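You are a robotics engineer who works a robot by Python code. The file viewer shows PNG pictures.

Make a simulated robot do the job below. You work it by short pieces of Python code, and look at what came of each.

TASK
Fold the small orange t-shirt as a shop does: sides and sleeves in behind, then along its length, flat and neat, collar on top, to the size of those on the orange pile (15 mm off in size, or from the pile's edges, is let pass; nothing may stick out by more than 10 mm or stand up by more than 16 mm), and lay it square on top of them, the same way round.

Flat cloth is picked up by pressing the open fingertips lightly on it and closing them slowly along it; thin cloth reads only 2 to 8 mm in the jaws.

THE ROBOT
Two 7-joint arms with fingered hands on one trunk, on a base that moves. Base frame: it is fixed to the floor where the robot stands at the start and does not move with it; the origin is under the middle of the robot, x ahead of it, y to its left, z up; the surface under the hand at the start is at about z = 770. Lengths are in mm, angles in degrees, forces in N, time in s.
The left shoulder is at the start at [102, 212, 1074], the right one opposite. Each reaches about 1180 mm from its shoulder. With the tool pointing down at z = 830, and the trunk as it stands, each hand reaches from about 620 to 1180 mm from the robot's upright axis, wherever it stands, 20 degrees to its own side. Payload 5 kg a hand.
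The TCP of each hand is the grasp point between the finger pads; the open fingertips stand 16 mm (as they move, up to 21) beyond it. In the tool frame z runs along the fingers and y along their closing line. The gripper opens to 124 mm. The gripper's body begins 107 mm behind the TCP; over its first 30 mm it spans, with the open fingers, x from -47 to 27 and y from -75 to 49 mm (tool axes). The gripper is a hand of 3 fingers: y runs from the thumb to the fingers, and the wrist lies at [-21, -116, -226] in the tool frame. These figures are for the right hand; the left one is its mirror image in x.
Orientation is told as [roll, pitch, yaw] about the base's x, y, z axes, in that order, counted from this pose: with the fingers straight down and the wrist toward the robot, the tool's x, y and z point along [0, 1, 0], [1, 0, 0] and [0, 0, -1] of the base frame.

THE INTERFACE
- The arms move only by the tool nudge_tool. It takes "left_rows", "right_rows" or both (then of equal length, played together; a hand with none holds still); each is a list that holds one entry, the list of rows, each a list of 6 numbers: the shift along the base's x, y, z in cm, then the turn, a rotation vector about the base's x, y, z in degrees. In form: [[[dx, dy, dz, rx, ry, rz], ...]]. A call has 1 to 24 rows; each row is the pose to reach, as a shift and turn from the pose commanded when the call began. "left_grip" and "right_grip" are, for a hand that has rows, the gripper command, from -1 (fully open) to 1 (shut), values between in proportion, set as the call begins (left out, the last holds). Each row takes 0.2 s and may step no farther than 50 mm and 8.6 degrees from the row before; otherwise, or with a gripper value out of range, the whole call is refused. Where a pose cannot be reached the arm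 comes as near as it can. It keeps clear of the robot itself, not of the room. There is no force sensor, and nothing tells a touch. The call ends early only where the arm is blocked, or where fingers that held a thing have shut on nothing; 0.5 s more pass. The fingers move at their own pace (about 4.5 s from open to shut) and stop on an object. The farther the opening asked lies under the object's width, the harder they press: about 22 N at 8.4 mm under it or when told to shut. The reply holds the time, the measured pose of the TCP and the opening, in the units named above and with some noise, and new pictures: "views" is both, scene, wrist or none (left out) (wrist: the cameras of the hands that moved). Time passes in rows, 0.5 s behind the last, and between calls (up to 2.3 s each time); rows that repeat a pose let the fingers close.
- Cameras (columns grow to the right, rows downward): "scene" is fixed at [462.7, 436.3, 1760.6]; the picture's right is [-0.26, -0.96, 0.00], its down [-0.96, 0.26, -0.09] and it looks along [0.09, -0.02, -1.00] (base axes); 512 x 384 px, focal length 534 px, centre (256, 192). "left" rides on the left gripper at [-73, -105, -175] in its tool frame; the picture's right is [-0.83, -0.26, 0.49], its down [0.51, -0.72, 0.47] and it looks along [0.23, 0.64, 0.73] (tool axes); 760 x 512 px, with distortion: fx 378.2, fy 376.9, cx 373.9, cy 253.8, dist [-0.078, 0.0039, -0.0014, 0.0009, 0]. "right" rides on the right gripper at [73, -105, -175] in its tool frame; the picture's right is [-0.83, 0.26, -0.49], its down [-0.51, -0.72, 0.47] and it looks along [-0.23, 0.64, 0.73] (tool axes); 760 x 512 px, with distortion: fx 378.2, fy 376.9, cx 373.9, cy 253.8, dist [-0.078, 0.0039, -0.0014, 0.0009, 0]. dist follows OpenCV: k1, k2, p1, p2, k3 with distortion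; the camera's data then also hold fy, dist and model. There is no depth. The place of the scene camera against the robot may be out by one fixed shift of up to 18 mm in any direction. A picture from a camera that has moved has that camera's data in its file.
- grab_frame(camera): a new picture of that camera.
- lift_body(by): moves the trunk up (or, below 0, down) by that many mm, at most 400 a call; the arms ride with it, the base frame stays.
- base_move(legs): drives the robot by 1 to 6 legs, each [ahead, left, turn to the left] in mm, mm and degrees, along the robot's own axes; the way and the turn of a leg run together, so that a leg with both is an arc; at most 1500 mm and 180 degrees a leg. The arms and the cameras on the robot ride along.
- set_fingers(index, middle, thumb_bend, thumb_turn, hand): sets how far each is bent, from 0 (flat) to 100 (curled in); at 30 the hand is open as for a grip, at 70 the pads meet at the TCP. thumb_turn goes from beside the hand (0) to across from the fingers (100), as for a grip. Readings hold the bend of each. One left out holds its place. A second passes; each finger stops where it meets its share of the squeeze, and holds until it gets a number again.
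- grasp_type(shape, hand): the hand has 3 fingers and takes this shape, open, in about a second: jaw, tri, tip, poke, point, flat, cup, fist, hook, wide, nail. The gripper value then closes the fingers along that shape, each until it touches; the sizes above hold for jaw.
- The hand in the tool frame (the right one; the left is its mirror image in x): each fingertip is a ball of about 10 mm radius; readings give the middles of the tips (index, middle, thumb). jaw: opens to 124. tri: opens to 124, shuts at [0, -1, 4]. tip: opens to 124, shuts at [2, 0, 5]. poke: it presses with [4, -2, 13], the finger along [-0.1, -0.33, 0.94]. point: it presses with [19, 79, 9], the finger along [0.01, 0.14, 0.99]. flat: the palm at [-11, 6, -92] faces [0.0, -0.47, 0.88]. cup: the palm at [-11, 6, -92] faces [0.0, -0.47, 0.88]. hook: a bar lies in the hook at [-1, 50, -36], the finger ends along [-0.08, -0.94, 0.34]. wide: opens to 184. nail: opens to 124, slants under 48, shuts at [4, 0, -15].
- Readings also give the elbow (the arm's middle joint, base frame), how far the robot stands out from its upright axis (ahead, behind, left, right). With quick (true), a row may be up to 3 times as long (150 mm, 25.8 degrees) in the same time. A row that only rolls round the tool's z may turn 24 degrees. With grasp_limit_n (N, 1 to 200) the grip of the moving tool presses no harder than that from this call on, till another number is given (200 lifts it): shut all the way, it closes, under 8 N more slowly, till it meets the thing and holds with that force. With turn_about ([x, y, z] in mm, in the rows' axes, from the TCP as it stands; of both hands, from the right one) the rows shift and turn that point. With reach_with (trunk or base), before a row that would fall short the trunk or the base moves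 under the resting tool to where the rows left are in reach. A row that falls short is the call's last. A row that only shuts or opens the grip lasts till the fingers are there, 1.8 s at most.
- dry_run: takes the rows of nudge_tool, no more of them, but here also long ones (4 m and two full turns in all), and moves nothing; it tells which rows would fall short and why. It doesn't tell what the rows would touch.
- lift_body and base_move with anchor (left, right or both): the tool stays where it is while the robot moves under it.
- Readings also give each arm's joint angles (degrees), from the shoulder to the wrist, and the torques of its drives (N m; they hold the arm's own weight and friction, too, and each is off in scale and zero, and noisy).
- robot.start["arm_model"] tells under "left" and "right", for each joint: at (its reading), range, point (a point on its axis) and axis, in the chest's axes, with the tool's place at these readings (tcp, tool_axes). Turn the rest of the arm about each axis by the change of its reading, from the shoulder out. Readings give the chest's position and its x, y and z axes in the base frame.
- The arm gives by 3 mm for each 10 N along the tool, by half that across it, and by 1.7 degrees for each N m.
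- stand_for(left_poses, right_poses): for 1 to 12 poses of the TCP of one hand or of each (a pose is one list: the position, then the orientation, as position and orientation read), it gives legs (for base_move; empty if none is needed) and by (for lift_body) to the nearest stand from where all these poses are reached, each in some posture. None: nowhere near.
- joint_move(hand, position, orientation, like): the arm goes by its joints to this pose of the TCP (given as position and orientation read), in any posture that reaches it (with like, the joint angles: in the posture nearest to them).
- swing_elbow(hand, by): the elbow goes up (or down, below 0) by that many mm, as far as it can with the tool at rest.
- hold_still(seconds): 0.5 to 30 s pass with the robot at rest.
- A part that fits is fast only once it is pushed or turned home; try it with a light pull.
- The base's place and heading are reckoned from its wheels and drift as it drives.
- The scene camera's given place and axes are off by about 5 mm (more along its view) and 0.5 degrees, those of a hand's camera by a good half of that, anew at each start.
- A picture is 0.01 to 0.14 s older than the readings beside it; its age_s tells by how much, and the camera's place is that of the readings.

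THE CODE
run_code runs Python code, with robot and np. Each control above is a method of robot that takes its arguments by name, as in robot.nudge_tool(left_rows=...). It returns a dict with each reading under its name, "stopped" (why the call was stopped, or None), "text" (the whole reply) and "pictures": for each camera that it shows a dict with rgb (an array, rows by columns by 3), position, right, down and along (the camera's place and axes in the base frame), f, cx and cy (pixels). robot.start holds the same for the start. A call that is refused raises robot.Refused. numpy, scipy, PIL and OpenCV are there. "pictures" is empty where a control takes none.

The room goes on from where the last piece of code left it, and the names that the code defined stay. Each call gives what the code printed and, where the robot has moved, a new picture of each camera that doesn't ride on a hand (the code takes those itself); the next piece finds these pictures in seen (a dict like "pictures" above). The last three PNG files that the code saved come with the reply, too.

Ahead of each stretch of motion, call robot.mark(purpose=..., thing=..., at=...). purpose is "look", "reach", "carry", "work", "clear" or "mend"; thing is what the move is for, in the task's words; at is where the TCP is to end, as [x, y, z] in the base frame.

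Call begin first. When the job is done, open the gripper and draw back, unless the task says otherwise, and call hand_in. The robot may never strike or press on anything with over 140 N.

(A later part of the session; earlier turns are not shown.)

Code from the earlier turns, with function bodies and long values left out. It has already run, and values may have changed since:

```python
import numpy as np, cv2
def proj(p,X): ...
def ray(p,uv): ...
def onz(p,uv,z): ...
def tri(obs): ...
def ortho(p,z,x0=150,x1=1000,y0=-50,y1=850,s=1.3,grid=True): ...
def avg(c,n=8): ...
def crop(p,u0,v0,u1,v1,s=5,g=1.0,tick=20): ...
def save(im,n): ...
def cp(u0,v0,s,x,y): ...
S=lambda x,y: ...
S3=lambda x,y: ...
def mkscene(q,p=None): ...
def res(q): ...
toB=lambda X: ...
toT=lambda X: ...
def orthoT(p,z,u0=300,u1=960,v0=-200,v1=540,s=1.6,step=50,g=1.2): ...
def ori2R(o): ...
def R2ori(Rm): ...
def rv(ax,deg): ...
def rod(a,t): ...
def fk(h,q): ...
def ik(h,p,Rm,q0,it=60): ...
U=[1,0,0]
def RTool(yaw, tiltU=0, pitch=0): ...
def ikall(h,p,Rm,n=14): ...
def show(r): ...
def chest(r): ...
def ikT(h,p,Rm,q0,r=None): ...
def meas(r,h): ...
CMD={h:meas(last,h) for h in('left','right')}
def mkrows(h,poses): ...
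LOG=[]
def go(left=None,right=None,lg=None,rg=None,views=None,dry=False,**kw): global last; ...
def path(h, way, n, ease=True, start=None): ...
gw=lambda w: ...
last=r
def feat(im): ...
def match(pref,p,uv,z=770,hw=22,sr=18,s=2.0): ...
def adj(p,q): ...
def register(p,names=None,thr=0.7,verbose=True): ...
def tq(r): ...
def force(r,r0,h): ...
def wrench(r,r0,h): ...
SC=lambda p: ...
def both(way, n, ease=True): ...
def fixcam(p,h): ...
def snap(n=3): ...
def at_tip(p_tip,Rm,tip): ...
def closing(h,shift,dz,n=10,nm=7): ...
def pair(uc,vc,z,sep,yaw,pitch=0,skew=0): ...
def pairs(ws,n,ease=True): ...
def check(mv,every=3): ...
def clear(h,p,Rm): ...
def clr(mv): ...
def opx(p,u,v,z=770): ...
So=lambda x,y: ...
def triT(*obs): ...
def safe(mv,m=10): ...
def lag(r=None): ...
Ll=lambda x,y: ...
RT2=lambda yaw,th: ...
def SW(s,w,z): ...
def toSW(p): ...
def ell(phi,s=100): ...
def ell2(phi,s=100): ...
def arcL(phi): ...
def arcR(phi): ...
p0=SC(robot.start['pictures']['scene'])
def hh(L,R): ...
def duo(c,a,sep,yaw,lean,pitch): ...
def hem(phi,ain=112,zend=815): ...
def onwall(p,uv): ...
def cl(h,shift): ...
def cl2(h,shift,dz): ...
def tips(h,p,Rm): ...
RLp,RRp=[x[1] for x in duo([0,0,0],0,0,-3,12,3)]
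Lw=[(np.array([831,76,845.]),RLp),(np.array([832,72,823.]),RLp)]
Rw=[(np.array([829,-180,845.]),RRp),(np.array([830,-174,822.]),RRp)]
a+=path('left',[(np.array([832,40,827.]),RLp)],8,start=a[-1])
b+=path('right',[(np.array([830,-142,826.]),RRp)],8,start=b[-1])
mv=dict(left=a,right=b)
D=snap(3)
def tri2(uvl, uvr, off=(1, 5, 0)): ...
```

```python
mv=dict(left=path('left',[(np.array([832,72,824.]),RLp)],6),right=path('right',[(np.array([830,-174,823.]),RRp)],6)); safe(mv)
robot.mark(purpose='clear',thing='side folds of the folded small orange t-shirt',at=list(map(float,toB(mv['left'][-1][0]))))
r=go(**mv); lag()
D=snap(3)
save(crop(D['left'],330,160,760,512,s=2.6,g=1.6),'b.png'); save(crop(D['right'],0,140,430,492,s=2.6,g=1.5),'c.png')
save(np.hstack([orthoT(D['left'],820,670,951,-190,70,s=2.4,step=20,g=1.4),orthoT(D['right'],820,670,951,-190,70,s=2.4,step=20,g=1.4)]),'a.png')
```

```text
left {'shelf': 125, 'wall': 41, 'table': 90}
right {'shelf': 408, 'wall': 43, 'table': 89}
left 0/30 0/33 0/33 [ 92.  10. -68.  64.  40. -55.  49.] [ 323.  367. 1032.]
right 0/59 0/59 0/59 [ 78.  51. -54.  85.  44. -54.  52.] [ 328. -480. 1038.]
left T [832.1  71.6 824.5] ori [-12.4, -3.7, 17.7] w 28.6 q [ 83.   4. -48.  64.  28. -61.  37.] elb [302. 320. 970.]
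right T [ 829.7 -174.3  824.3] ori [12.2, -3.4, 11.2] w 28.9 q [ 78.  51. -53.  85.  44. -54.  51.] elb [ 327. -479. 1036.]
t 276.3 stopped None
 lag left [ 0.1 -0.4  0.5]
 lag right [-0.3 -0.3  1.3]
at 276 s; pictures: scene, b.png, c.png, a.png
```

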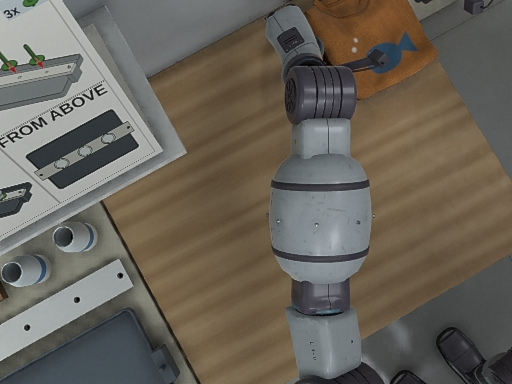

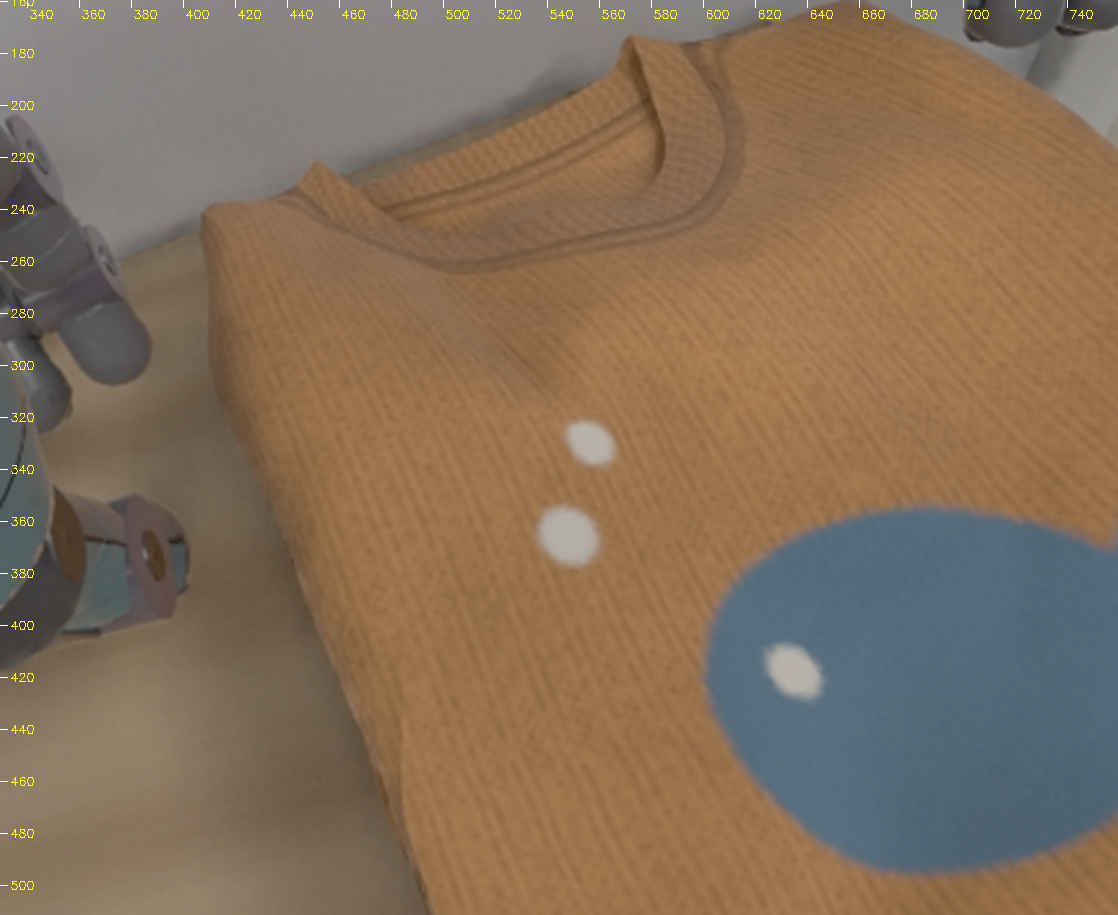

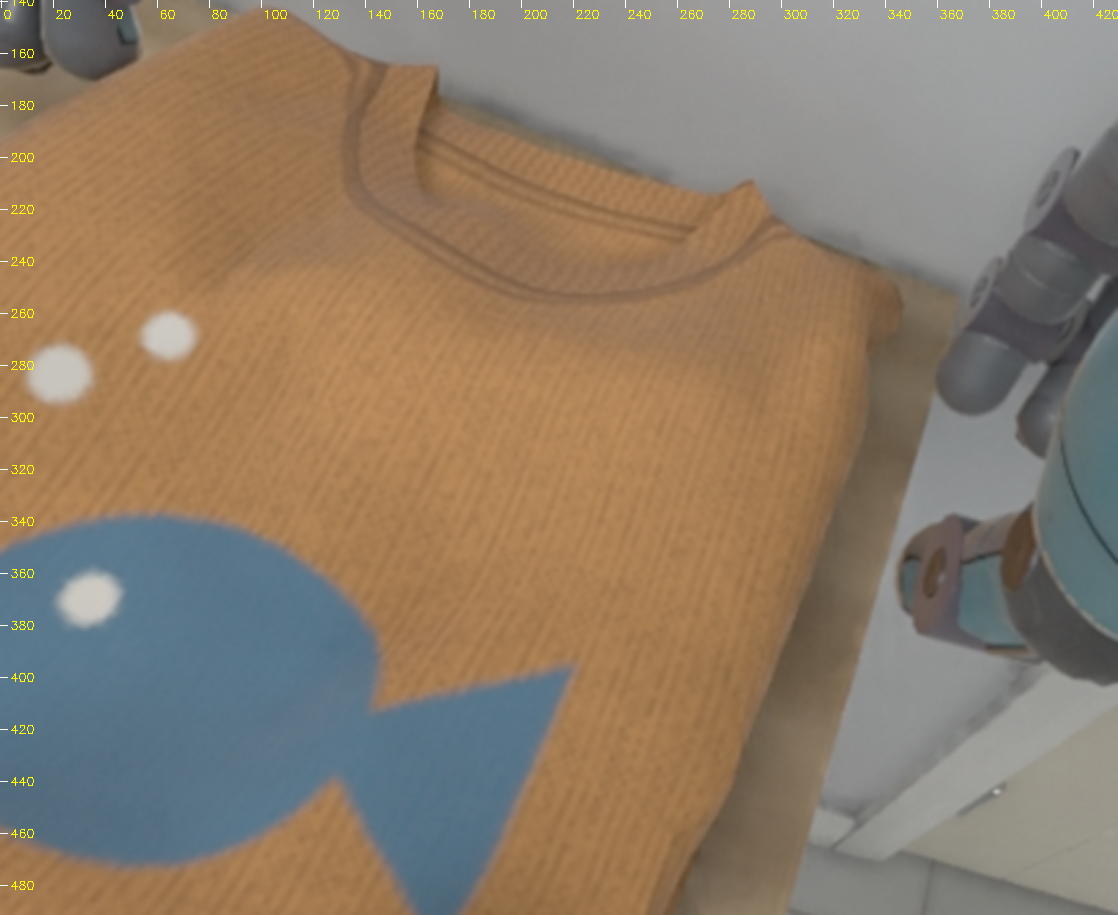

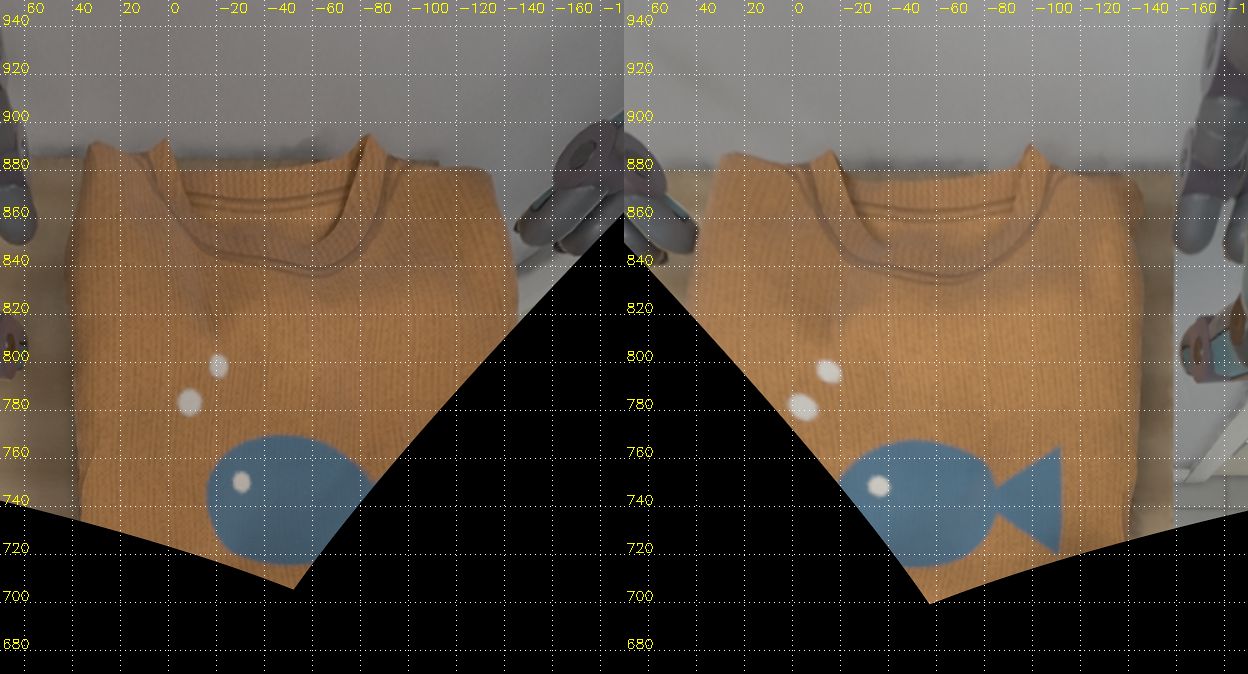

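```python
from scipy.ndimage import gaussian_filter as gf
def orthoG(p,z,us,vs,off=(0,0,0)):
    Ug,Vg=np.meshgrid(us,vs,indexing='ij')
    Zg=z if np.ndim(z) else np.full_like(Ug,z)
    uv=proj(p,toB(np.stack([Ug+off[0],Vg+off[1],Zg+off[2]],-1))).astype(np.float32)
    g=np.log(p['rgb'].astype(np.float32).sum(2)+10)
    ok=(uv[...,0]>1)&(uv[...,0]<g.shape[1]-2)&(uv[...,1]>1)&(uv[...,1]<g.shape[0]-2)
    return cv2.remap(g,uv[...,0],uv[...,1],cv2.INTER_CUBIC),ok
def sweep(pa,pb,offa,offb=(0,0,0),zs=np.arange(796,856,1.0),win=7,lo=0.9,hi=4):
    us=np.arange(915,685,-0.5); vs=np.arange(55,-165,-0.5); S=[]
    for z in zs:
        a,oa=orthoG(pa,z,us,vs,offa); b,ob=orthoG(pb,z,us,vs,offb)
        a=gf(a,lo*2)-gf(a,hi*2); b=gf(b,lo*2)-gf(b,hi*2)
        a/=np.sqrt(gf(a*a,6))+1e-3; b/=np.sqrt(gf(b*b,6))+1e-3
        n=gf(a*b,win*2)/np.sqrt(gf(a*a,win*2)*gf(b*b,win*2)+1e-9); S.append(np.where(oa&ob,n,-1))
    S=np.array(S); return us,vs,zs[S.argmax(0)],S.max(0)
D=snap(12)
best=[]
for du in (0,1,2,3):
    us,vs,H,Q=sweep(D['left'],D['right'],(du,6,0),zs=np.arange(800,850,2.0),win=5)
    m=Q[(us<880)&(us>750)][:,(vs<0)&(vs>-110)].mean(); best.append(m); print(du,m)
du=int(np.argmax(best)); us,vs,H,Q=sweep(D['left'],D['right'],(du,6,0),win=5)
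def showH(H,Q,th=0.3):
    im=cv2.applyColorMap(np.clip((H-796)/60*255,0,255).astype(np.uint8),cv2.COLORMAP_JET)[...,::-1].copy(); im[Q<th]=0
    return cv2.resize(im,None,fx=2,fy=2,interpolation=cv2.INTER_NEAREST)
save(showH(H,Q),'a.png')
print('    ',*[f'{v:5.0f}' for v in vs[30::30]])
for i in range(40,len(us),30): print(f'{us[i]:4.0f}',*[f'{H[i,j]:5.0f}' if Q[i,j]>0.3 else '    .' for j in range(30,len(vs),30)])
```

```text
0 0.3857452
1 0.45275533
2 0.5582096
3 0.6189941
        40    25    10    -5   -20   -35   -50   -65   -80   -95  -110  -125  -140  -155
 895   818   819   816   807   818   813   802   798   813   807   808   813   817   816
 880   820   839   834   811   806   809   802   798   802   808   810   832   831   833
 865   814   855   849   815   843   848   810   806   806   812   811   848   845   825
 850   855   847   853   855   817   818   819   814   855   815   813     .   832     .
 835   850   832   834   831   822   824   828   822   820   816   824   828   825   820
 820     .   841   836   831   831   831   832   830   829   829   830   830   813     .
 805     .   816   837   837   838   832   832   830   829   829   830   846   818     .
 790     .     .     .   855   833   829   829   829   825   825   827   797     .     .
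 775     .     .     .   834   830   824   826   827   823   823   832     .     .     .
 760     .     .     .     .   822   823   824   821   820   822     .     .     .     .
 745     .     .     .     .   811   820   848   823   828     .     .     .     .     .
 730     .     .     .     .     .     .   846   796   807     .     .     .     .     .
 715     .     .     .     .     .     .   807   798     .     .     .     .     .     .
 700     .     .     .     .     .     .     .     .     .     .     .     .     .     .
at 276 s; pictures: a.png
```

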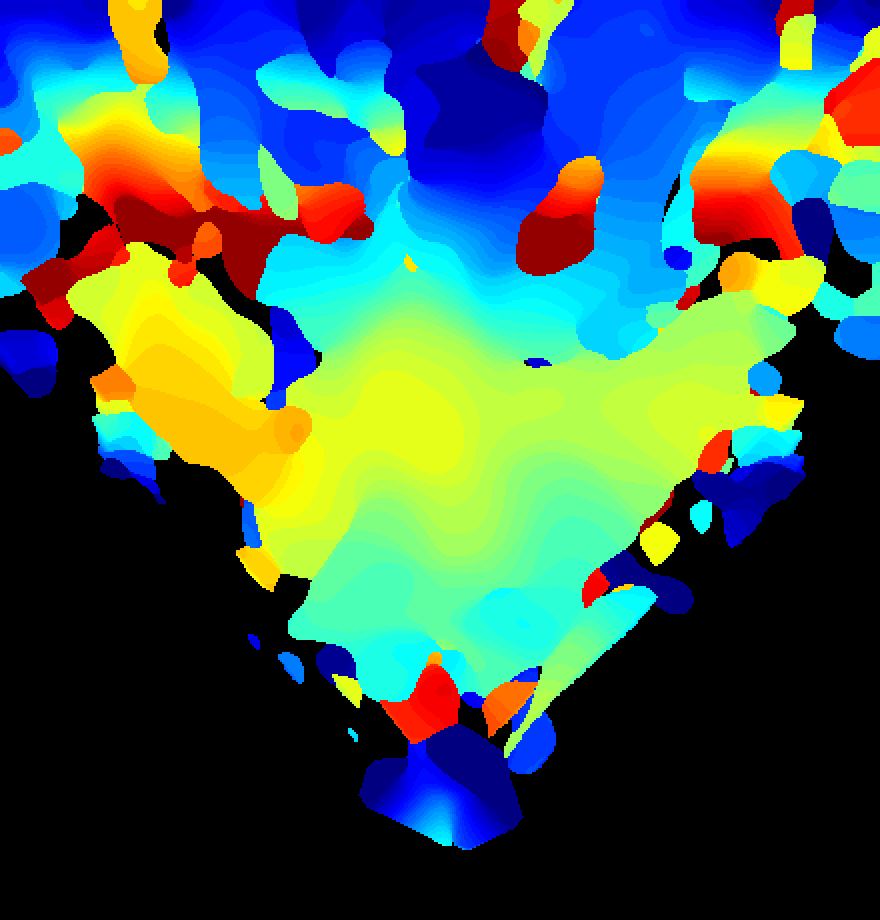

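```python
save(np.hstack([crop(D['left'],590,140,680,200,s=6,g=1.8,tick=10),crop(D['right'],320,230,410,290,s=6,g=1.5,tick=10)]),'b.png')
for off in [(3,6,0),(4,6,0),(5,6,0),(4,6,1.5),(3,6,1.5),(5,6,-1.5),(4,6,-1.5)]:
    us,vs,H,Q=sweep(D['left'],D['right'],off,zs=np.arange(806,844,1.5),win=5)
    print(off,Q[(us<840)&(us>760)][:,(vs<-10)&(vs>-100)].mean())
# other hand's fingertips as seen by each camera
for h,o in(('left','right'),('right','left')):
    p,Rm=meas(last,o); print(h,[proj(D[h],toB(t)).round(1) for t in tips(o,p,Rm)])
save(np.hstack([crop(D['left'],680,110,760,190,s=6,g=1.8,tick=10),crop(D['right'],0,110,80,190,s=6,g=1.5,tick=10)]),'c.png')
```

```text
(3, 6, 0) 0.67884165
(4, 6, 0) 0.5707717
(5, 6, 0) 0.4440671
(4, 6, 1.5) 0.4643553
(3, 6, 1.5) 0.6136169
(5, 6, -1.5) 0.5355491
(4, 6, -1.5) 0.6519212
left [array([739.9, 159.7]), array([772.2, 152.7]), array([815.2, 215. ])]
right [array([ 16.1, 142.9]), array([-16.4, 140.1]), array([-59.6, 195. ])]
at 276 s; pictures: b.png, c.png
```

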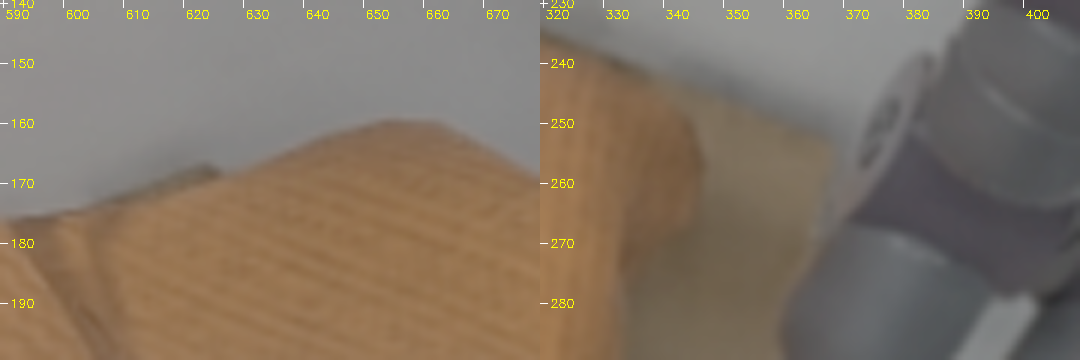

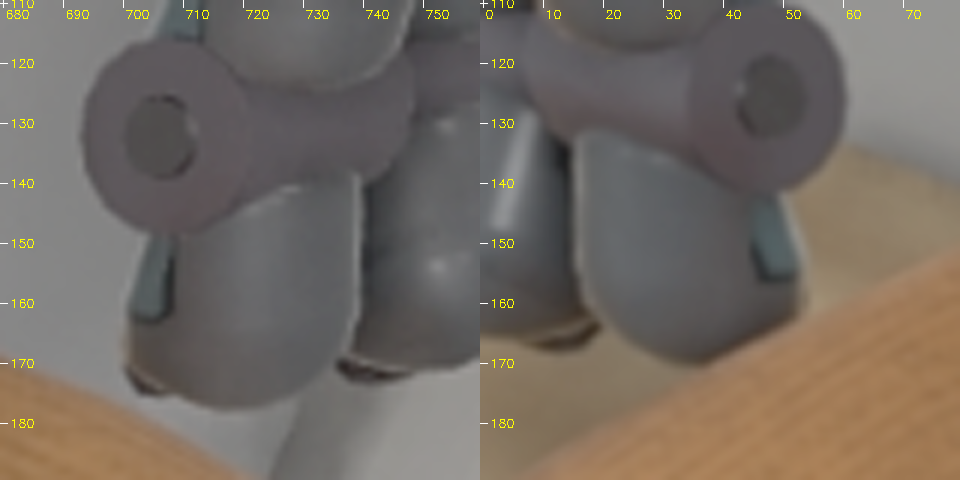

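```python
from scipy.optimize import least_squares
PR=tips('right',*meas(last,'right'))[0]; PL=tips('left',*meas(last,'left'))[0]
f=lambda o:np.r_[proj(D['left'],toB(PR+o))-[719.5,160],proj(D['right'],toB(PL-o))-[34,152]]
s_=least_squares(f,[3,6,0]); print(s_.x,s_.fun)
off=s_.x
tri2((624.5,167),(369,253.5),off); tri2((624.5,167),(369,253.5),(3,6,0))
for du in(-1.5,-.75,0,.75,1.5):
    us,vs,H,Q=sweep(D['left'],D['right'],off+[du,0,0],zs=np.arange(806,848,1.5),win=5)
    print(du,Q[(us<840)&(us>760)][:,(vs<-10)&(vs>-100)].mean())
```

```text
[ 1.7 12.4  2.2] [ 0.9  2.4 -1.   2.5]
[ 930.5 -166.4  764.9] [[-0.1, -0.3], [-0.1, 0.2]]
[ 937.9 -167.5  757.2] [[-0.0, -0.0], [-0.0, 0.0]]
-1.5 0.49537164
-0.75 0.6060477
0 0.68217343
0.75 0.66119283
1.5 0.5601187
at 276 s; pictures: none, as the robot has not moved
```

```python
def sgm(pa,pb,offa,zs=np.arange(800,860,1.0),win=3.0,lo=0.8,hi=3.5,P1=0.05,P2=0.6):
    us=np.arange(915,685,-0.5); vs=np.arange(55,-165,-0.5); S=[];OK=[]
    for z in zs:
        a,oa=orthoG(pa,z,us,vs,offa); b,ob=orthoG(pb,z,us,vs)
        a=gf(a,lo*2)-gf(a,hi*2); b=gf(b,lo*2)-gf(b,hi*2)
        a/=np.sqrt(gf(a*a,5))+1e-3; b/=np.sqrt(gf(b*b,5))+1e-3
        n=gf(a*b,win*2)/np.sqrt(gf(a*a,win*2)*gf(b*b,win*2)+1e-9); S.append(np.where(oa&ob,n,0)[::4,::4])
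    S=np.array(S).transpose(1,2,0); C=1-np.clip(S,0,1); nz=len(zs); dd=np.abs(np.arange(nz)[:,None]-np.arange(nz)[None]); T=np.minimum(P1*dd**1.3,P2*3)
    A=np.zeros_like(C)
    for ax in(0,1):
        for rev in(1,-1):
            Cc=np.moveaxis(C,ax,0)[::rev]; Lr=np.zeros_like(Cc); Lr[0]=Cc[0]
            for i in range(1,len(Cc)):
                m=(Lr[i-1][:,None,:]+T[None]).min(2); Lr[i]=Cc[i]+m-m.min(1,keepdims=True)
            A+=np.moveaxis(Lr[::rev],0,ax)
    k=A.argmin(2); return us[::4],vs[::4],zs[k],np.take_along_axis(S,k[...,None],2)[...,0]
def table_(us,vs,H,Q,th=0.25):
    print('    ',*[f'{v:4.0f}' for v in vs[10::5]])
    for i in range(8,len(us),5): print(f'{us[i]:4.0f}',*[f'{H[i,j]:4.0f}' if Q[i,j]>th else '   .' for j in range(10,len(vs),5)])
us,vs,H,Q=sgm(D['left'],D['right'],off+[0.3,0,0]); table_(us,vs,H,Q)
```

```text
35   25   15    5   -5  -15  -25  -35  -45  -55  -65  -75  -85  -95 -105 -115 -125 -135 -145 -155
 899  813  813  813  809  813  813  810  810  810  809  810  811  813  814  817  811  812  810  809  810
 889  822  824  825  820  815  825  822  808  809  809  809  809  817  814  814  817  820  817  821  820
 879  830  834  835  833  817  814  813  809  809  809  809  809  813  814  815  818  829  830  831  838
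 869  827  845  846  844  819  819  813  810  810  809  809  809  812  814  816  821  842  840  820  828
 859  821  851  857  854  854  853  850  816  819  818  815  815  853  818  818  823  852  852  848  829
 849  820  855  839  858  850  823  823  819  825  824  819  817  859  821  821  825  827  839  851  813
 839  844  838  840  840  836  825  825  826  826  829  824  823  824  824  827  828  830  837  837    .
 829  843    .  842  841  838  835  829  830  833  833  831  828  828  830  831  833  833  831  831  817
 819  811  808  843  843  841  837  826  834  837  836  835  834  834  834  834  835  835  819  820    .
 809  803  834  844  844  843  842  837  837  838  838  837  835  835  835  836  836  836  837    .    .
 799    .  814  824  843  844  843  840  838  838  838  836  834  833  834  834  836    .  821  813    .
 789    .    .  800  800  802  842  840  837  834  836  836  833  830  831  832    .  803  803    .    .
 779    .    .    .    .  801  839  837  832  832  833  834  832  829  829  830  836  807    .    .    .
 769    .    .    .    .    .  843  834  830  829  830  831  830  827  828  819  816    .    .    .    .
 759    .    .    .    .    .  814  829  829  829  830  829  827  827  827  823  802    .    .    .    .
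 749    .    .    .    .    .  808  820  804  826  826  825  830  830    .    .    .    .    .    .    .
 739    .    .    .    .    .    .  803    .  826  825  827  827    .    .    .    .    .    .    .    .
 729    .    .    .    .    .    .    .  801    .  800  800  810  811    .    .    .    .    .    .    .
 719    .    .    .    .    .    .    .  800  807  813  813  813    .    .    .    .    .    .    .    .
 709    .    .    .    .    .    .    .    .    .  823  811  802    .    .    .    .    .    .    .    .
 699    .    .    .    .    .    .    .    .    .    .    .    .    .    .    .    .    .    .    .    .
 689    .    .    .    .    .    .    .    .    .    .    .    .    .    .    .    .    .    .    .    .
at 276 s; pictures: none, as the robot has not moved
```

```python
RLv,RRv=[x[1] for x in duo([0,0,0],0,0,8,6,14)]
mv=dict(left=path('left',[(np.array([815,88,870.]),RLp),(np.array([705,95,905.]),RLv)],10),right=path('right',[(np.array([812,-190,870.]),RRp),(np.array([702,-200,905.]),RRv)],10)); safe(mv)
robot.mark(purpose='clear',thing='folded small orange t-shirt',at=list(map(float,toB(mv['left'][-1][0]))))
r=go(**mv); lag()
D=snap(12)
save(D['left']['rgb'],'b.png'); save(D['right']['rgb'],'c.png')
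save(np.hstack([orthoT(p0,803,670,951,-190,70,s=2.4,step=20,g=1.4),orthoT(D['scene'],826,670,951,-190,70,s=2.4,step=20,g=1.4)]),'a.png')
```

```text
left {'shelf': 111, 'wall': 44, 'table': 102}
right {'shelf': 439, 'wall': 46, 'table': 101}
left 0/33 0/41 0/47 0/44 [ 87.  26. -66. 100.  28. -62.  51.] [ 250.  483. 1011.]
right 0/58 0/47 0/32 0/30 [ 69.  69. -50. 114.  33. -52.  58.] [ 234. -584. 1094.]
left T [704.3  94.7 904.9] ori [-4.2, -15.8, 6.6] w 28.6 q [ 75.  20. -51. 100.  23. -68.  38.] elb [227. 431. 935.]
right T [ 701.2 -199.9  906.3] ori [4.0, -16.1, 22.6] w 29.1 q [ 71.  69. -52. 114.  33. -52.  59.] elb [ 234. -586. 1101.]
t 278.8 stopped None
 lag left [-0.7 -0.3 -0.1]
 lag right [-0.8  0.1  1.3]
at 279 s; pictures: scene, b.png, c.png, a.png
```

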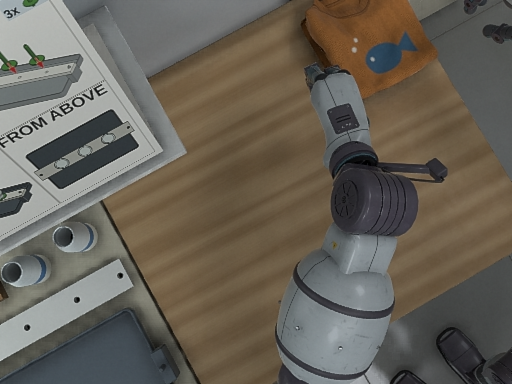

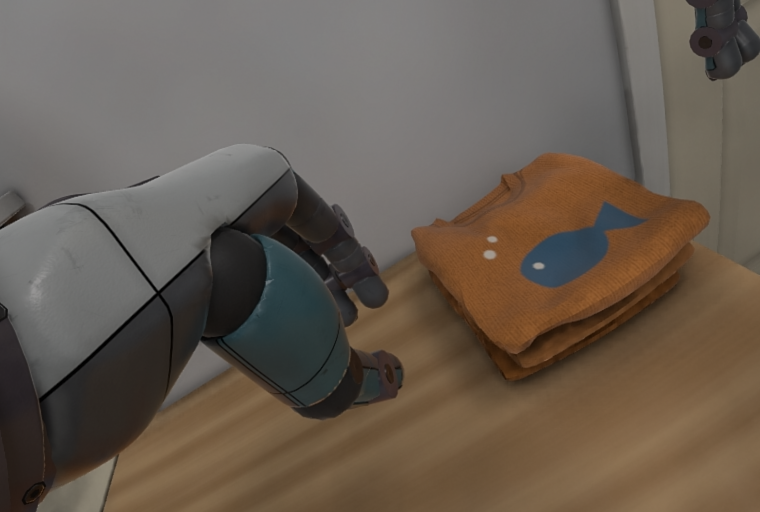

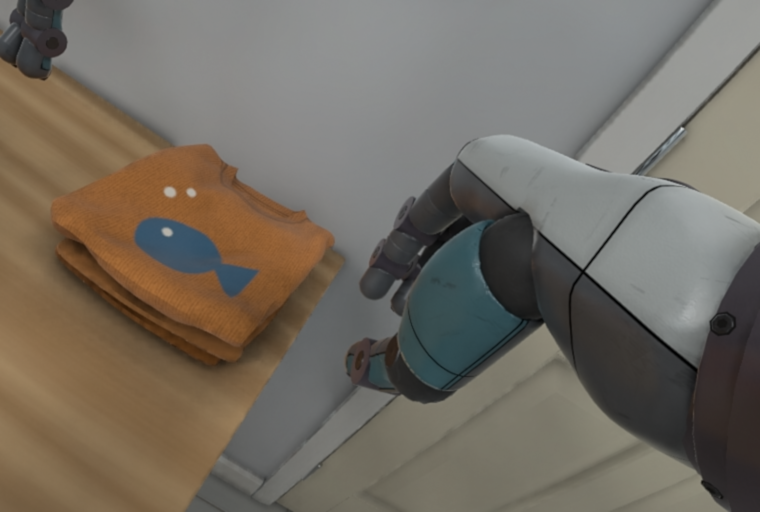

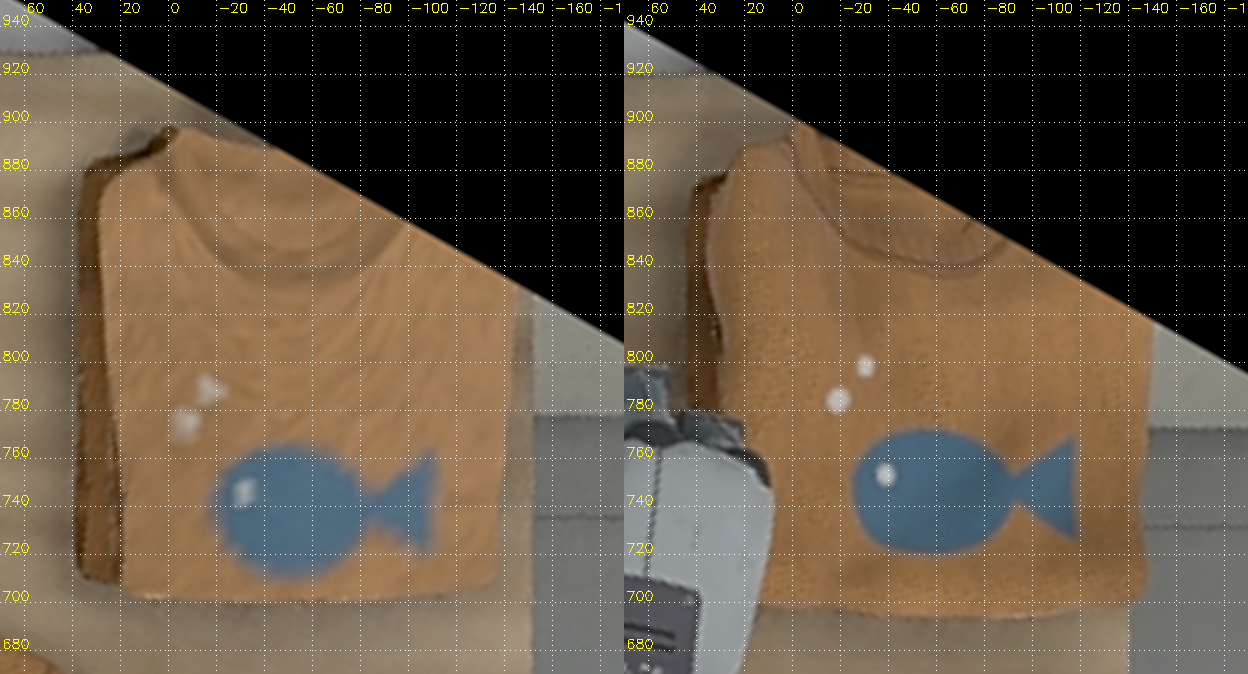

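```python
save(crop(D['left'],400,135,730,395,s=3.3,g=1.6),'b.png'); save(crop(D['right'],35,125,365,385,s=3.3,g=1.5),'c.png')
save(np.hstack([crop(D['left'],680,20,760,100,s=6,g=1.8,tick=10),crop(D['right'],0,20,80,100,s=6,g=1.5,tick=10)]),'a.png')
for h,o in(('left','right'),('right','left')):
    p,Rm=meas(last,o); print(h,[proj(D[h],toB(t)).round(1) for t in tips(o,p,Rm)])
```

```text
left [array([741.1,  55.1]), array([761.2,  38.2]), array([833.1,  76.2])]
right [array([20.5, 50.1]), array([-1.5, 36.8]), array([-68.8,  67.5])]
at 279 s; pictures: b.png, c.png, a.png
```

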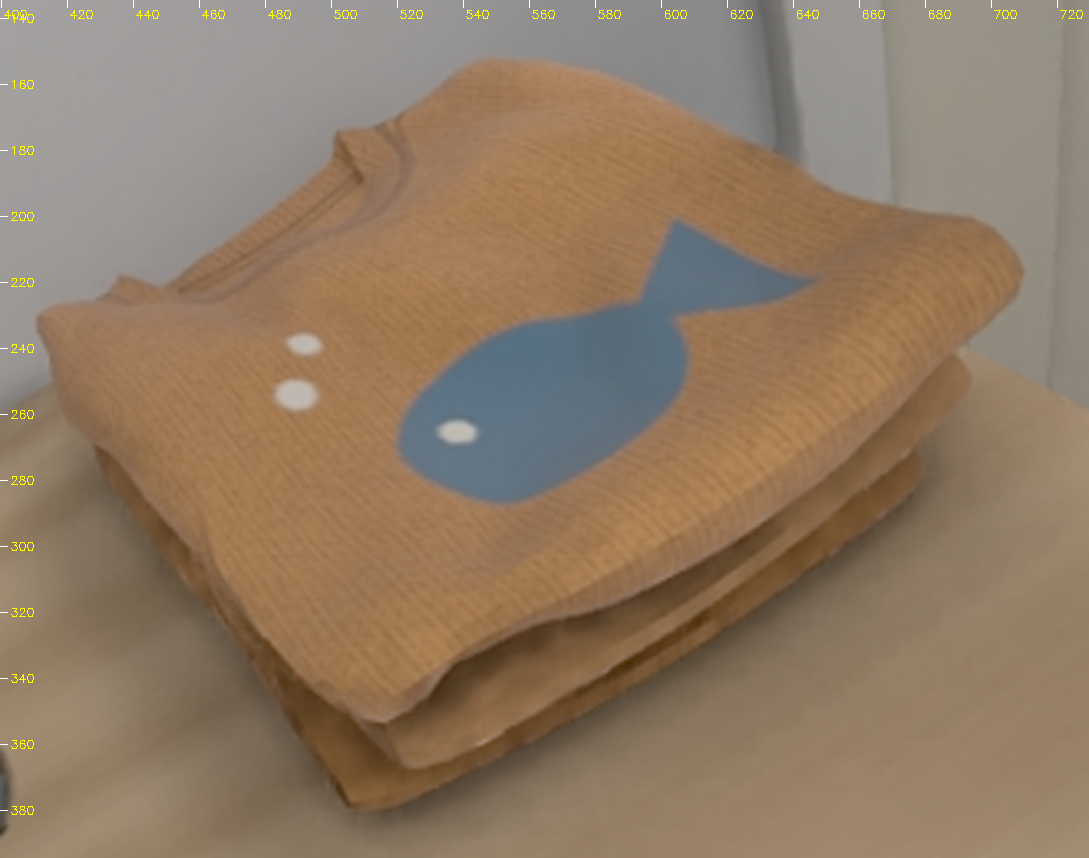

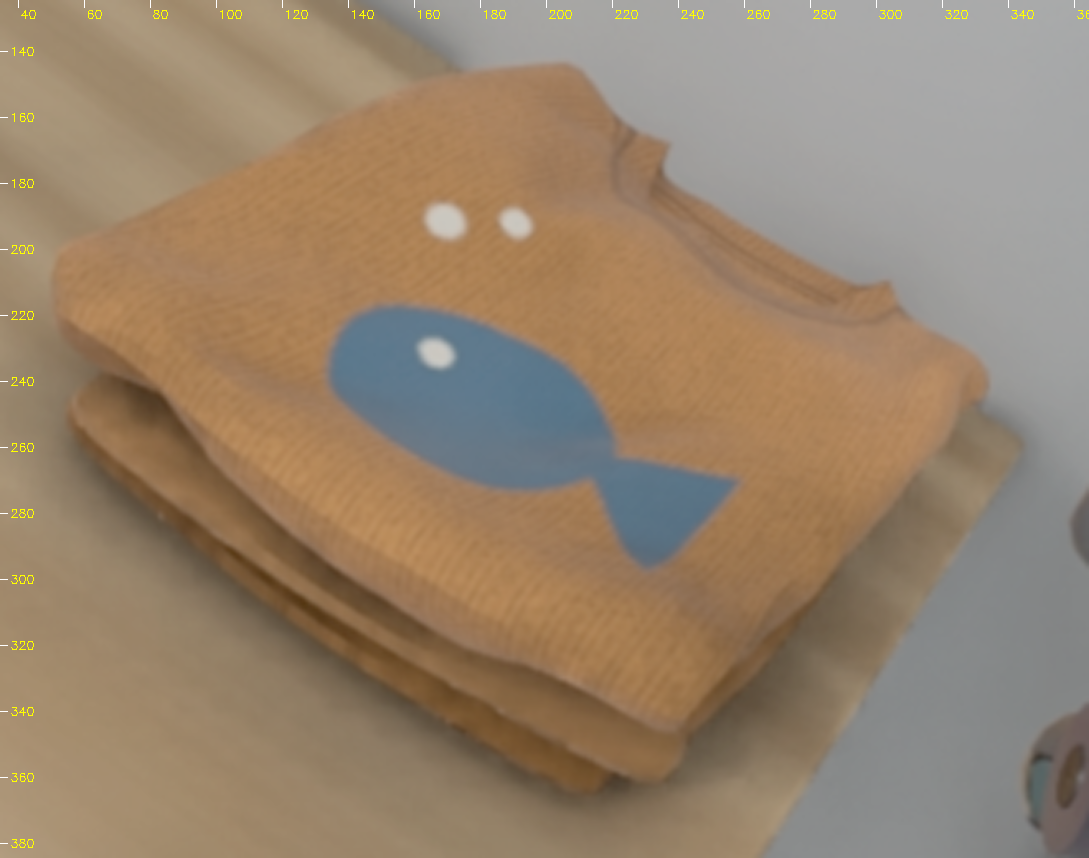

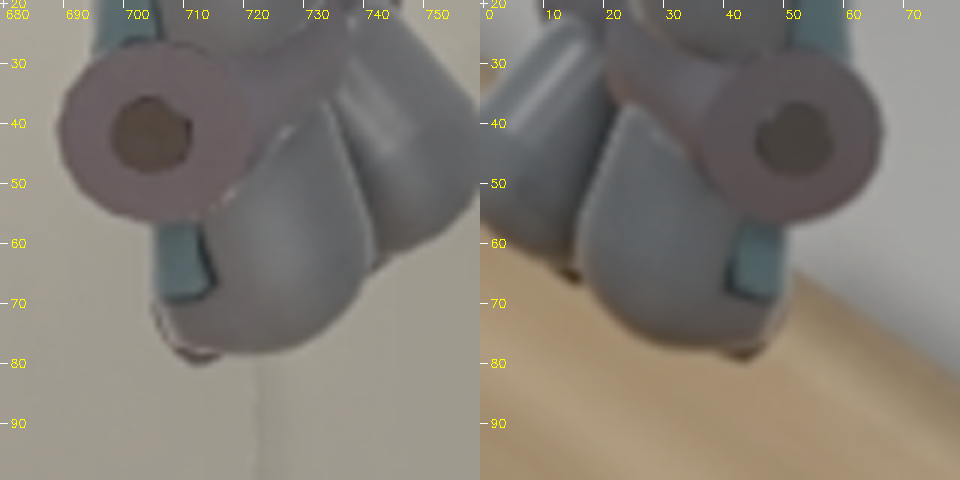

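```python
PR=tips('right',*meas(last,'right'))[0]; PL=tips('left',*meas(last,'left'))[0]
f=lambda o:np.r_[proj(D['left'],toB(PR+o))-[723,61],proj(D['right'],toB(PL-o))-[33,60.5]]
s_=least_squares(f,[3,6,0]); print(s_.x,s_.fun); off=s_.x
for a_,b_ in[((538,265),(166.5,231)),((489,254),(169,191)),((491.5,238.5),(190.5,191.5)),((604,201),(258,270)),((648,219),(231,297)),((502,173),(303,210)),((436,218),(237,168)),((706,221),(238,344)),((514,353),(52,218))]: tri2(a_,b_,off)
sc_={}
for du in(-2,-1,0,1,2):
    us,vs,H,Q=sweep(D['left'],D['right'],off+[du,0,0],zs=np.arange(812,850,1.5),win=5)
    sc_[du]=Q[(us<820)&(us>720)][:,(vs<10)&(vs>-120)].mean()
print(sc_); du=max(sc_,key=sc_.get)
us,vs,H,Q=sgm(D['left'],D['right'],off+[du,0,0],lo=0.9,hi=4,win=3.5); table_(us,vs,H,Q)
```

```text
[ 1.6 12.6  1.4] [ 0.9  1.4 -1.   1.4]
[745.2 -39.5 828.3] [[-0.0, -0.0], [-0.0, 0.0]]
[772.9 -16.4 839.1] [[0.0, 0.0], [0.0, -0.0]]
[785.9 -27.  840.1] [[0.0, 0.0], [-0.0, -0.0]]
[ 759.6 -112.8  832.4] [[-0.1, -0.1], [-0.1, 0.1]]
[ 718.4 -113.3  836.2] [[-0.3, -0.4], [-0.4, 0.4]]
[894.1 -98.  816.8] [[0.4, 0.6], [0.4, -0.6]]
[894.4 -11.2 814.6] [[0.2, 0.2], [0.1, -0.2]]
[ 694.5 -136.8  829.9] [[0.3, 0.4], [0.3, -0.4]]
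[695.9  15.5 826.5] [[-1.6, -2.5], [-2.1, 2.0]]
{-2: np.float32(0.53473914), -1: np.float32(0.64935166), 0: np.float32(0.6675406), 1: np.float32(0.5598969), 2: np.float32(0.4332552)}
       35   25   15    5   -5  -15  -25  -35  -45  -55  -65  -75  -85  -95 -105 -115 -125 -135 -145 -155
 899  818  820  821  818  814  814  806  803  803  804  805  806  810  814  813  810  812  812  813  809
 889  822  827  827  824  816  814  811  810  810  809  810  811  813  813  814  816  817  818  817  813
 879  826  831  831  827  818  809  810  818  817  812  812  811  814  814  815  823  823  822  821  816
 869  831  831  832  828  822  809  814  812  813  813  812  811  814  815  817  830  826  824  821  820
 859  832  832  845  847  842  810  810  833  820  820  816  814  813  818  818  838  838  807  806  811
 849  834  833  851  852  840  827  823  825  825  826  821  819    .  821  821  844  844  812  813  811
 839  843  833  843  857  845  828  826  830  829  830  826  823  825  824  858  848  848  838  815  813
 829  850  838  842  841  848  828  829  833  833  833  830  829  828  829  828  852  834  838  832    .
 819  856  841  841  843  841  816  813  838  837  837  835  835    .  831  831  835  835  837  832  831
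 809  833  833  845  845  844  814  814  845  844  839  837  836  835  835  836  836  837  837  833  835
 799  845  829    .  845  845  844  844  839  838  838  836  835  834  834  835  836  838  837  833  837
 789  828  829    .  845  844  843  840  838  835  837  836  834  830  831  833  833  837  838  834  845
 779  844  821  855  844  842  840  838  834  833  834  835  832  829  830  831  833  836  806  823  803
 769  852  822  859  842  840  838  836  831  830  831  832  831  830  832  831  832  834  842  824  845
 759  859  826  852  840  837  834  832  830  829  830  830  828  834  834  832  832  833  809  818  807
 749  823  828  858  837  835  834  832  829  827  825  836  830  831  833  832  831  831  812  816    .
 739  824  824  836  836  835  834  833  828  827  827  827  829  832  832  831  831  831  838  823  834
 729  825  827  846  836  836  836  833  831  824  821  826  826  834  833  832  832  831  840  824  823
 719  820  820  808  802  800  837  833  831  830  832  833  834  834  834  834  856  856  843  826  824
 709  821  820  820  813  813  812  811  810  805  805  838  836  836  815  839  822  827  827  827  824
 699  802    .  842  810  818  821  822  818  813  806  807  806  822  817  845  819  812  808    .  805
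 689  803  800  834  817  818  823  822  818  814  813  814  820  820  819  824  823  818  820  821  848
at 279 s; pictures: none, as the robot has not moved
```

```python
robot.mark(purpose='reach',thing='left side of the folded small orange t-shirt',at=list(map(float,toB([745,15,740]))))
r=robot.grasp_type(shape='flat',hand='left'); last=r; LOG.append(r); show(r)
print(r['left_fingertips'],r['left_bend'])
D1=snap(2); save(D1['left']['rgb'],'b.png'); save(D1['right']['rgb'],'c.png')
```

```text
left T [704.9  94.5 905.3] ori [-4.2, -15.7, 6.6] w 119.1 q [ 76.  20. -51. 100.  23. -68.  38.] elb [228. 431. 935.]
right T [ 701.5 -200.2  906.1] ori [4.0, -16.0, 22.6] w 29.1 q [ 71.  69. -52. 114.  33. -52.  59.] elb [ 234. -586. 1101.]
t 279.7 stopped None
[[-16.1, 116.9, -27.9], [15.3, 124.0, -17.1], [-57.3, 65.5, -56.4]] [1.0, 4.0, 33.0, 13.0]
at 280 s; pictures: scene, b.png, c.png
```

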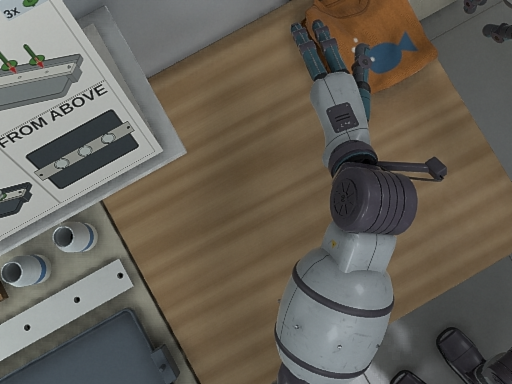

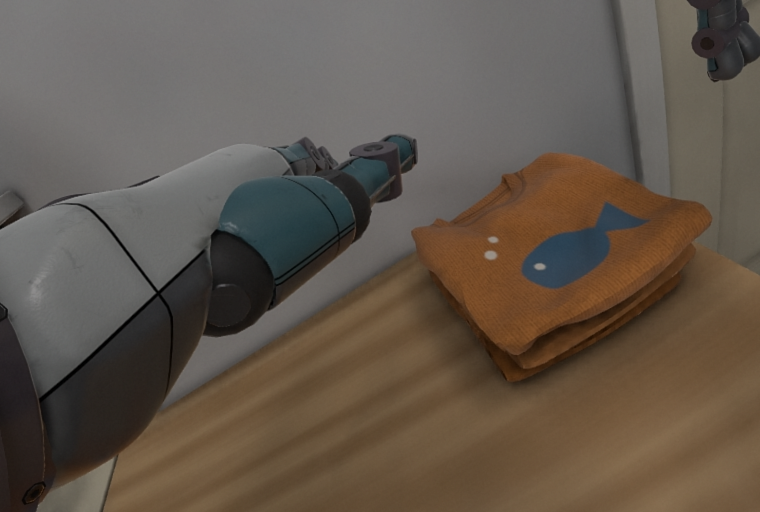

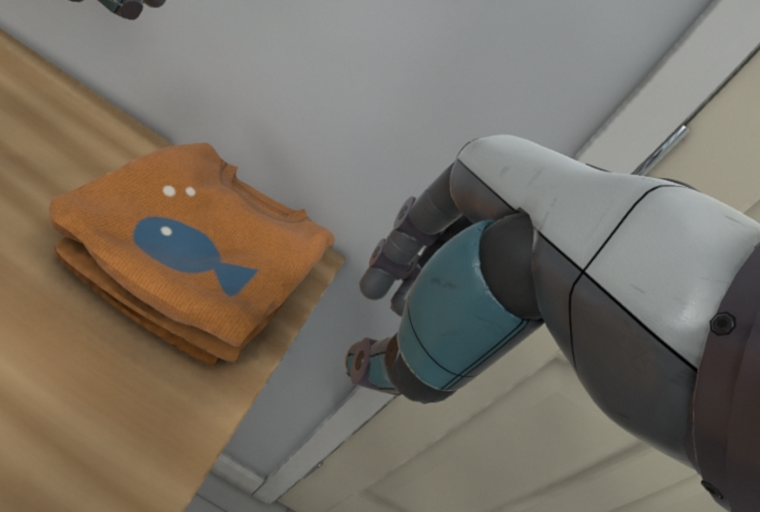

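```python
Rf=rv(U,5)@RTool(0,0,26)
ft=np.array(last['left_fingertips']); print([(Rf@t).round(1) for t in ft], (Rf@[11,6,-92]).round(1),(Rf@[0,45,-70]).round(1),(Rf@[21,-116,-226]).round(1),(Rf@[-73,-105,-175]).round(1))
def flatpose(u,v,z,Rm=Rf): return (np.array([u,v,z+10])-Rm@ft[1],Rm)   # middle fingertip's underside at (u,v,z)
Pf=flatpose(846,30,868); print(Pf[0])
mv=dict(left=path('left',[(np.array([722,55,850.]),rv(U,0)@RTool(-3,0,22)),Pf],8)); check(mv,2); print(go(**mv,dry=True))
r=go(**mv); lag(); print(last['left_fingertips'])
D1=snap(2); save(D1['left']['rgb'],'b.png'); save(D1['right']['rgb'],'c.png')
```

```text
[array([ 92.8, -22.7,  74.6]), array([104. ,   9.2,  70.8]), array([ 34.1, -64. ,  74.1])] [-34.9   3.5  86. ] [ 9.8 -7.2 82.3] [-203.3    7.6  153.5] [-171.1  -82.4  104.5]
[742.   20.8 807.2]
left 0/45 0/44 0/39 0/35 0/34 [ 75.  11. -65.  88.  -7. -64.  57.] [245. 357. 913.]
every row is in reach
left fingertips at the last pose, as now bent (base frame): [[809.0, 207.0, 882.0], [811.0, 240.0, 879.0], [763.0, 153.0, 882.0]]
left T [741.7  19.9 807.3] ori [5.3, -25.6, 12.0] w 0.0 q [ 70.   8. -58.  88. -10. -63.  50.] elb [225. 332. 884.]
right T [ 701.6 -200.2  906. ] ori [4.0, -16.0, 22.6] w 29.1 q [ 71.  69. -52. 114.  33. -52.  59.] elb [ 235. -586. 1100.]
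t 281.8 stopped None
 lag left [-0.3 -0.9  0.1]
 lag right [-0.4 -0.2  1. ]
[[-16.0, 119.1, -30.3], [15.4, 127.5, -19.9], [-51.1, 69.9, -57.8]]
at 282 s; pictures: scene, b.png, c.png
```

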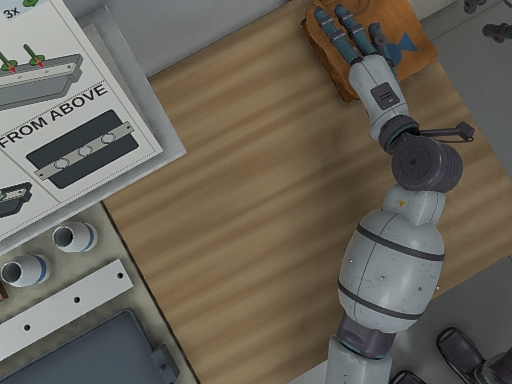

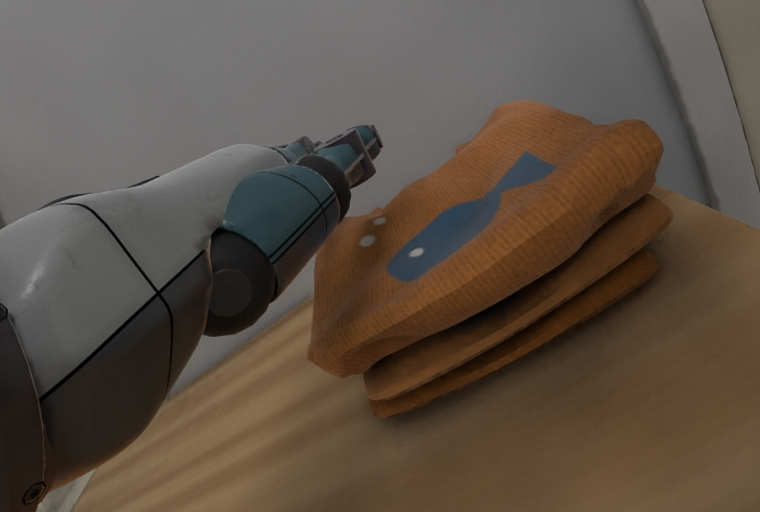

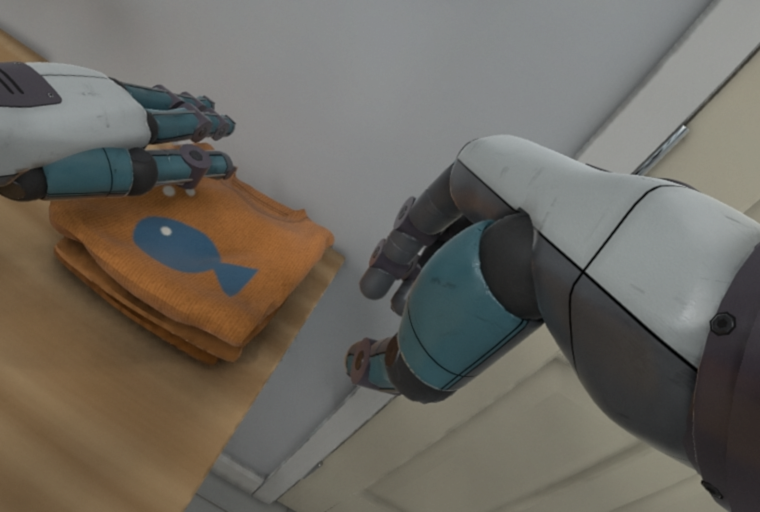

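```python
Dk=D; D=D1
X=tri2((238,285),(33,183),off); print('radius',48/378*np.linalg.norm(X+off-toT(D['left']['position'])))
X2=tri2((322,190),(143,171),off); print('radius',32/378*np.linalg.norm(X2+off-toT(D['left']['position'])))
print(tips('left',*meas(last,'left')), toT(last['left_elbow']))
D=Dk
```

```text
[664.2 -10.9 889. ] [[-1.6, 0.6], [1.0, 0.6]]
radius 14.728715809904246
[720.5 -31.8 886.6] [[-5.6, 0.8], [2.6, 3.1]]
radius 13.41018618494265
[array([835.8,  -2.9, 884.6]), array([848. ,  28.8, 881.5]), array([779.4, -38. , 885.1])] [225.3 332.3 884. ]
at 282 s; pictures: none, as the robot has not moved
```

```python
p,Rm=CMD['left']
rows=[(p+[0,0,dz],Rm) for dz in(-8,-20,-31,-39,-45,-50,-53)]
robot.mark(purpose='work',thing='left side of the folded small orange t-shirt',at=list(map(float,toB(rows[-1][0]))))
tq(last); r=go(left=rows); lag(); tq(r)
D1=snap(2); save(D1['left']['rgb'],'b.png'); save(D1['right']['rgb'],'c.png')
```

```text
left [38.13, -6.98, 9.1, 12.44, -1.57, 0.45, 0.21] [0.0, 0.0, 70.0, 0.0] [[-16.0, 119.1, -30.3], [15.4, 127.5, -19.9], [-51.1, 69.9, -57.8]]
  right [27.86, 16.65, 19.11, 6.42, -0.8, 1.02, 0.17] [61.0, 61.0, 61.0, 100.0] [[7.9, 24.0, 5.1], [-16.3, 24.3, 4.3], [1.4, -24.7, 4.3]]
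left T [742.1  20.5 754.8] ori [5.3, -25.7, 11.9] w 0.0 q [ 68.   8. -59.  84. -13. -58.  54.] elb [214. 327. 871.]
right T [ 701.4 -200.2  906.3] ori [4.0, -16.0, 22.6] w 29.1 q [ 71.  69. -52. 114.  33. -52.  59.] elb [ 235. -587. 1101.]
t 283.7 stopped None
 lag left [ 0.  -0.4  0.6]
 lag right [-0.6 -0.2  1.3]
  left [36.92, -8.18, 8.25, 11.98, -1.46, 0.27, 0.19] [0.0, 0.0, 70.0, 0.0] [[-16.0, 119.1, -30.3], [15.0, 128.6, -20.8], [-51.1, 69.9, -57.8]]
  right [26.96, 16.84, 19.22, 6.35, -0.87, 0.88, 0.15] [61.0, 61.0, 61.0, 100.0] [[7.9, 24.0, 5.1], [-16.3, 24.3, 4.3], [1.4, -24.7, 4.3]]
at 284 s; pictures: scene, b.png, c.png
```

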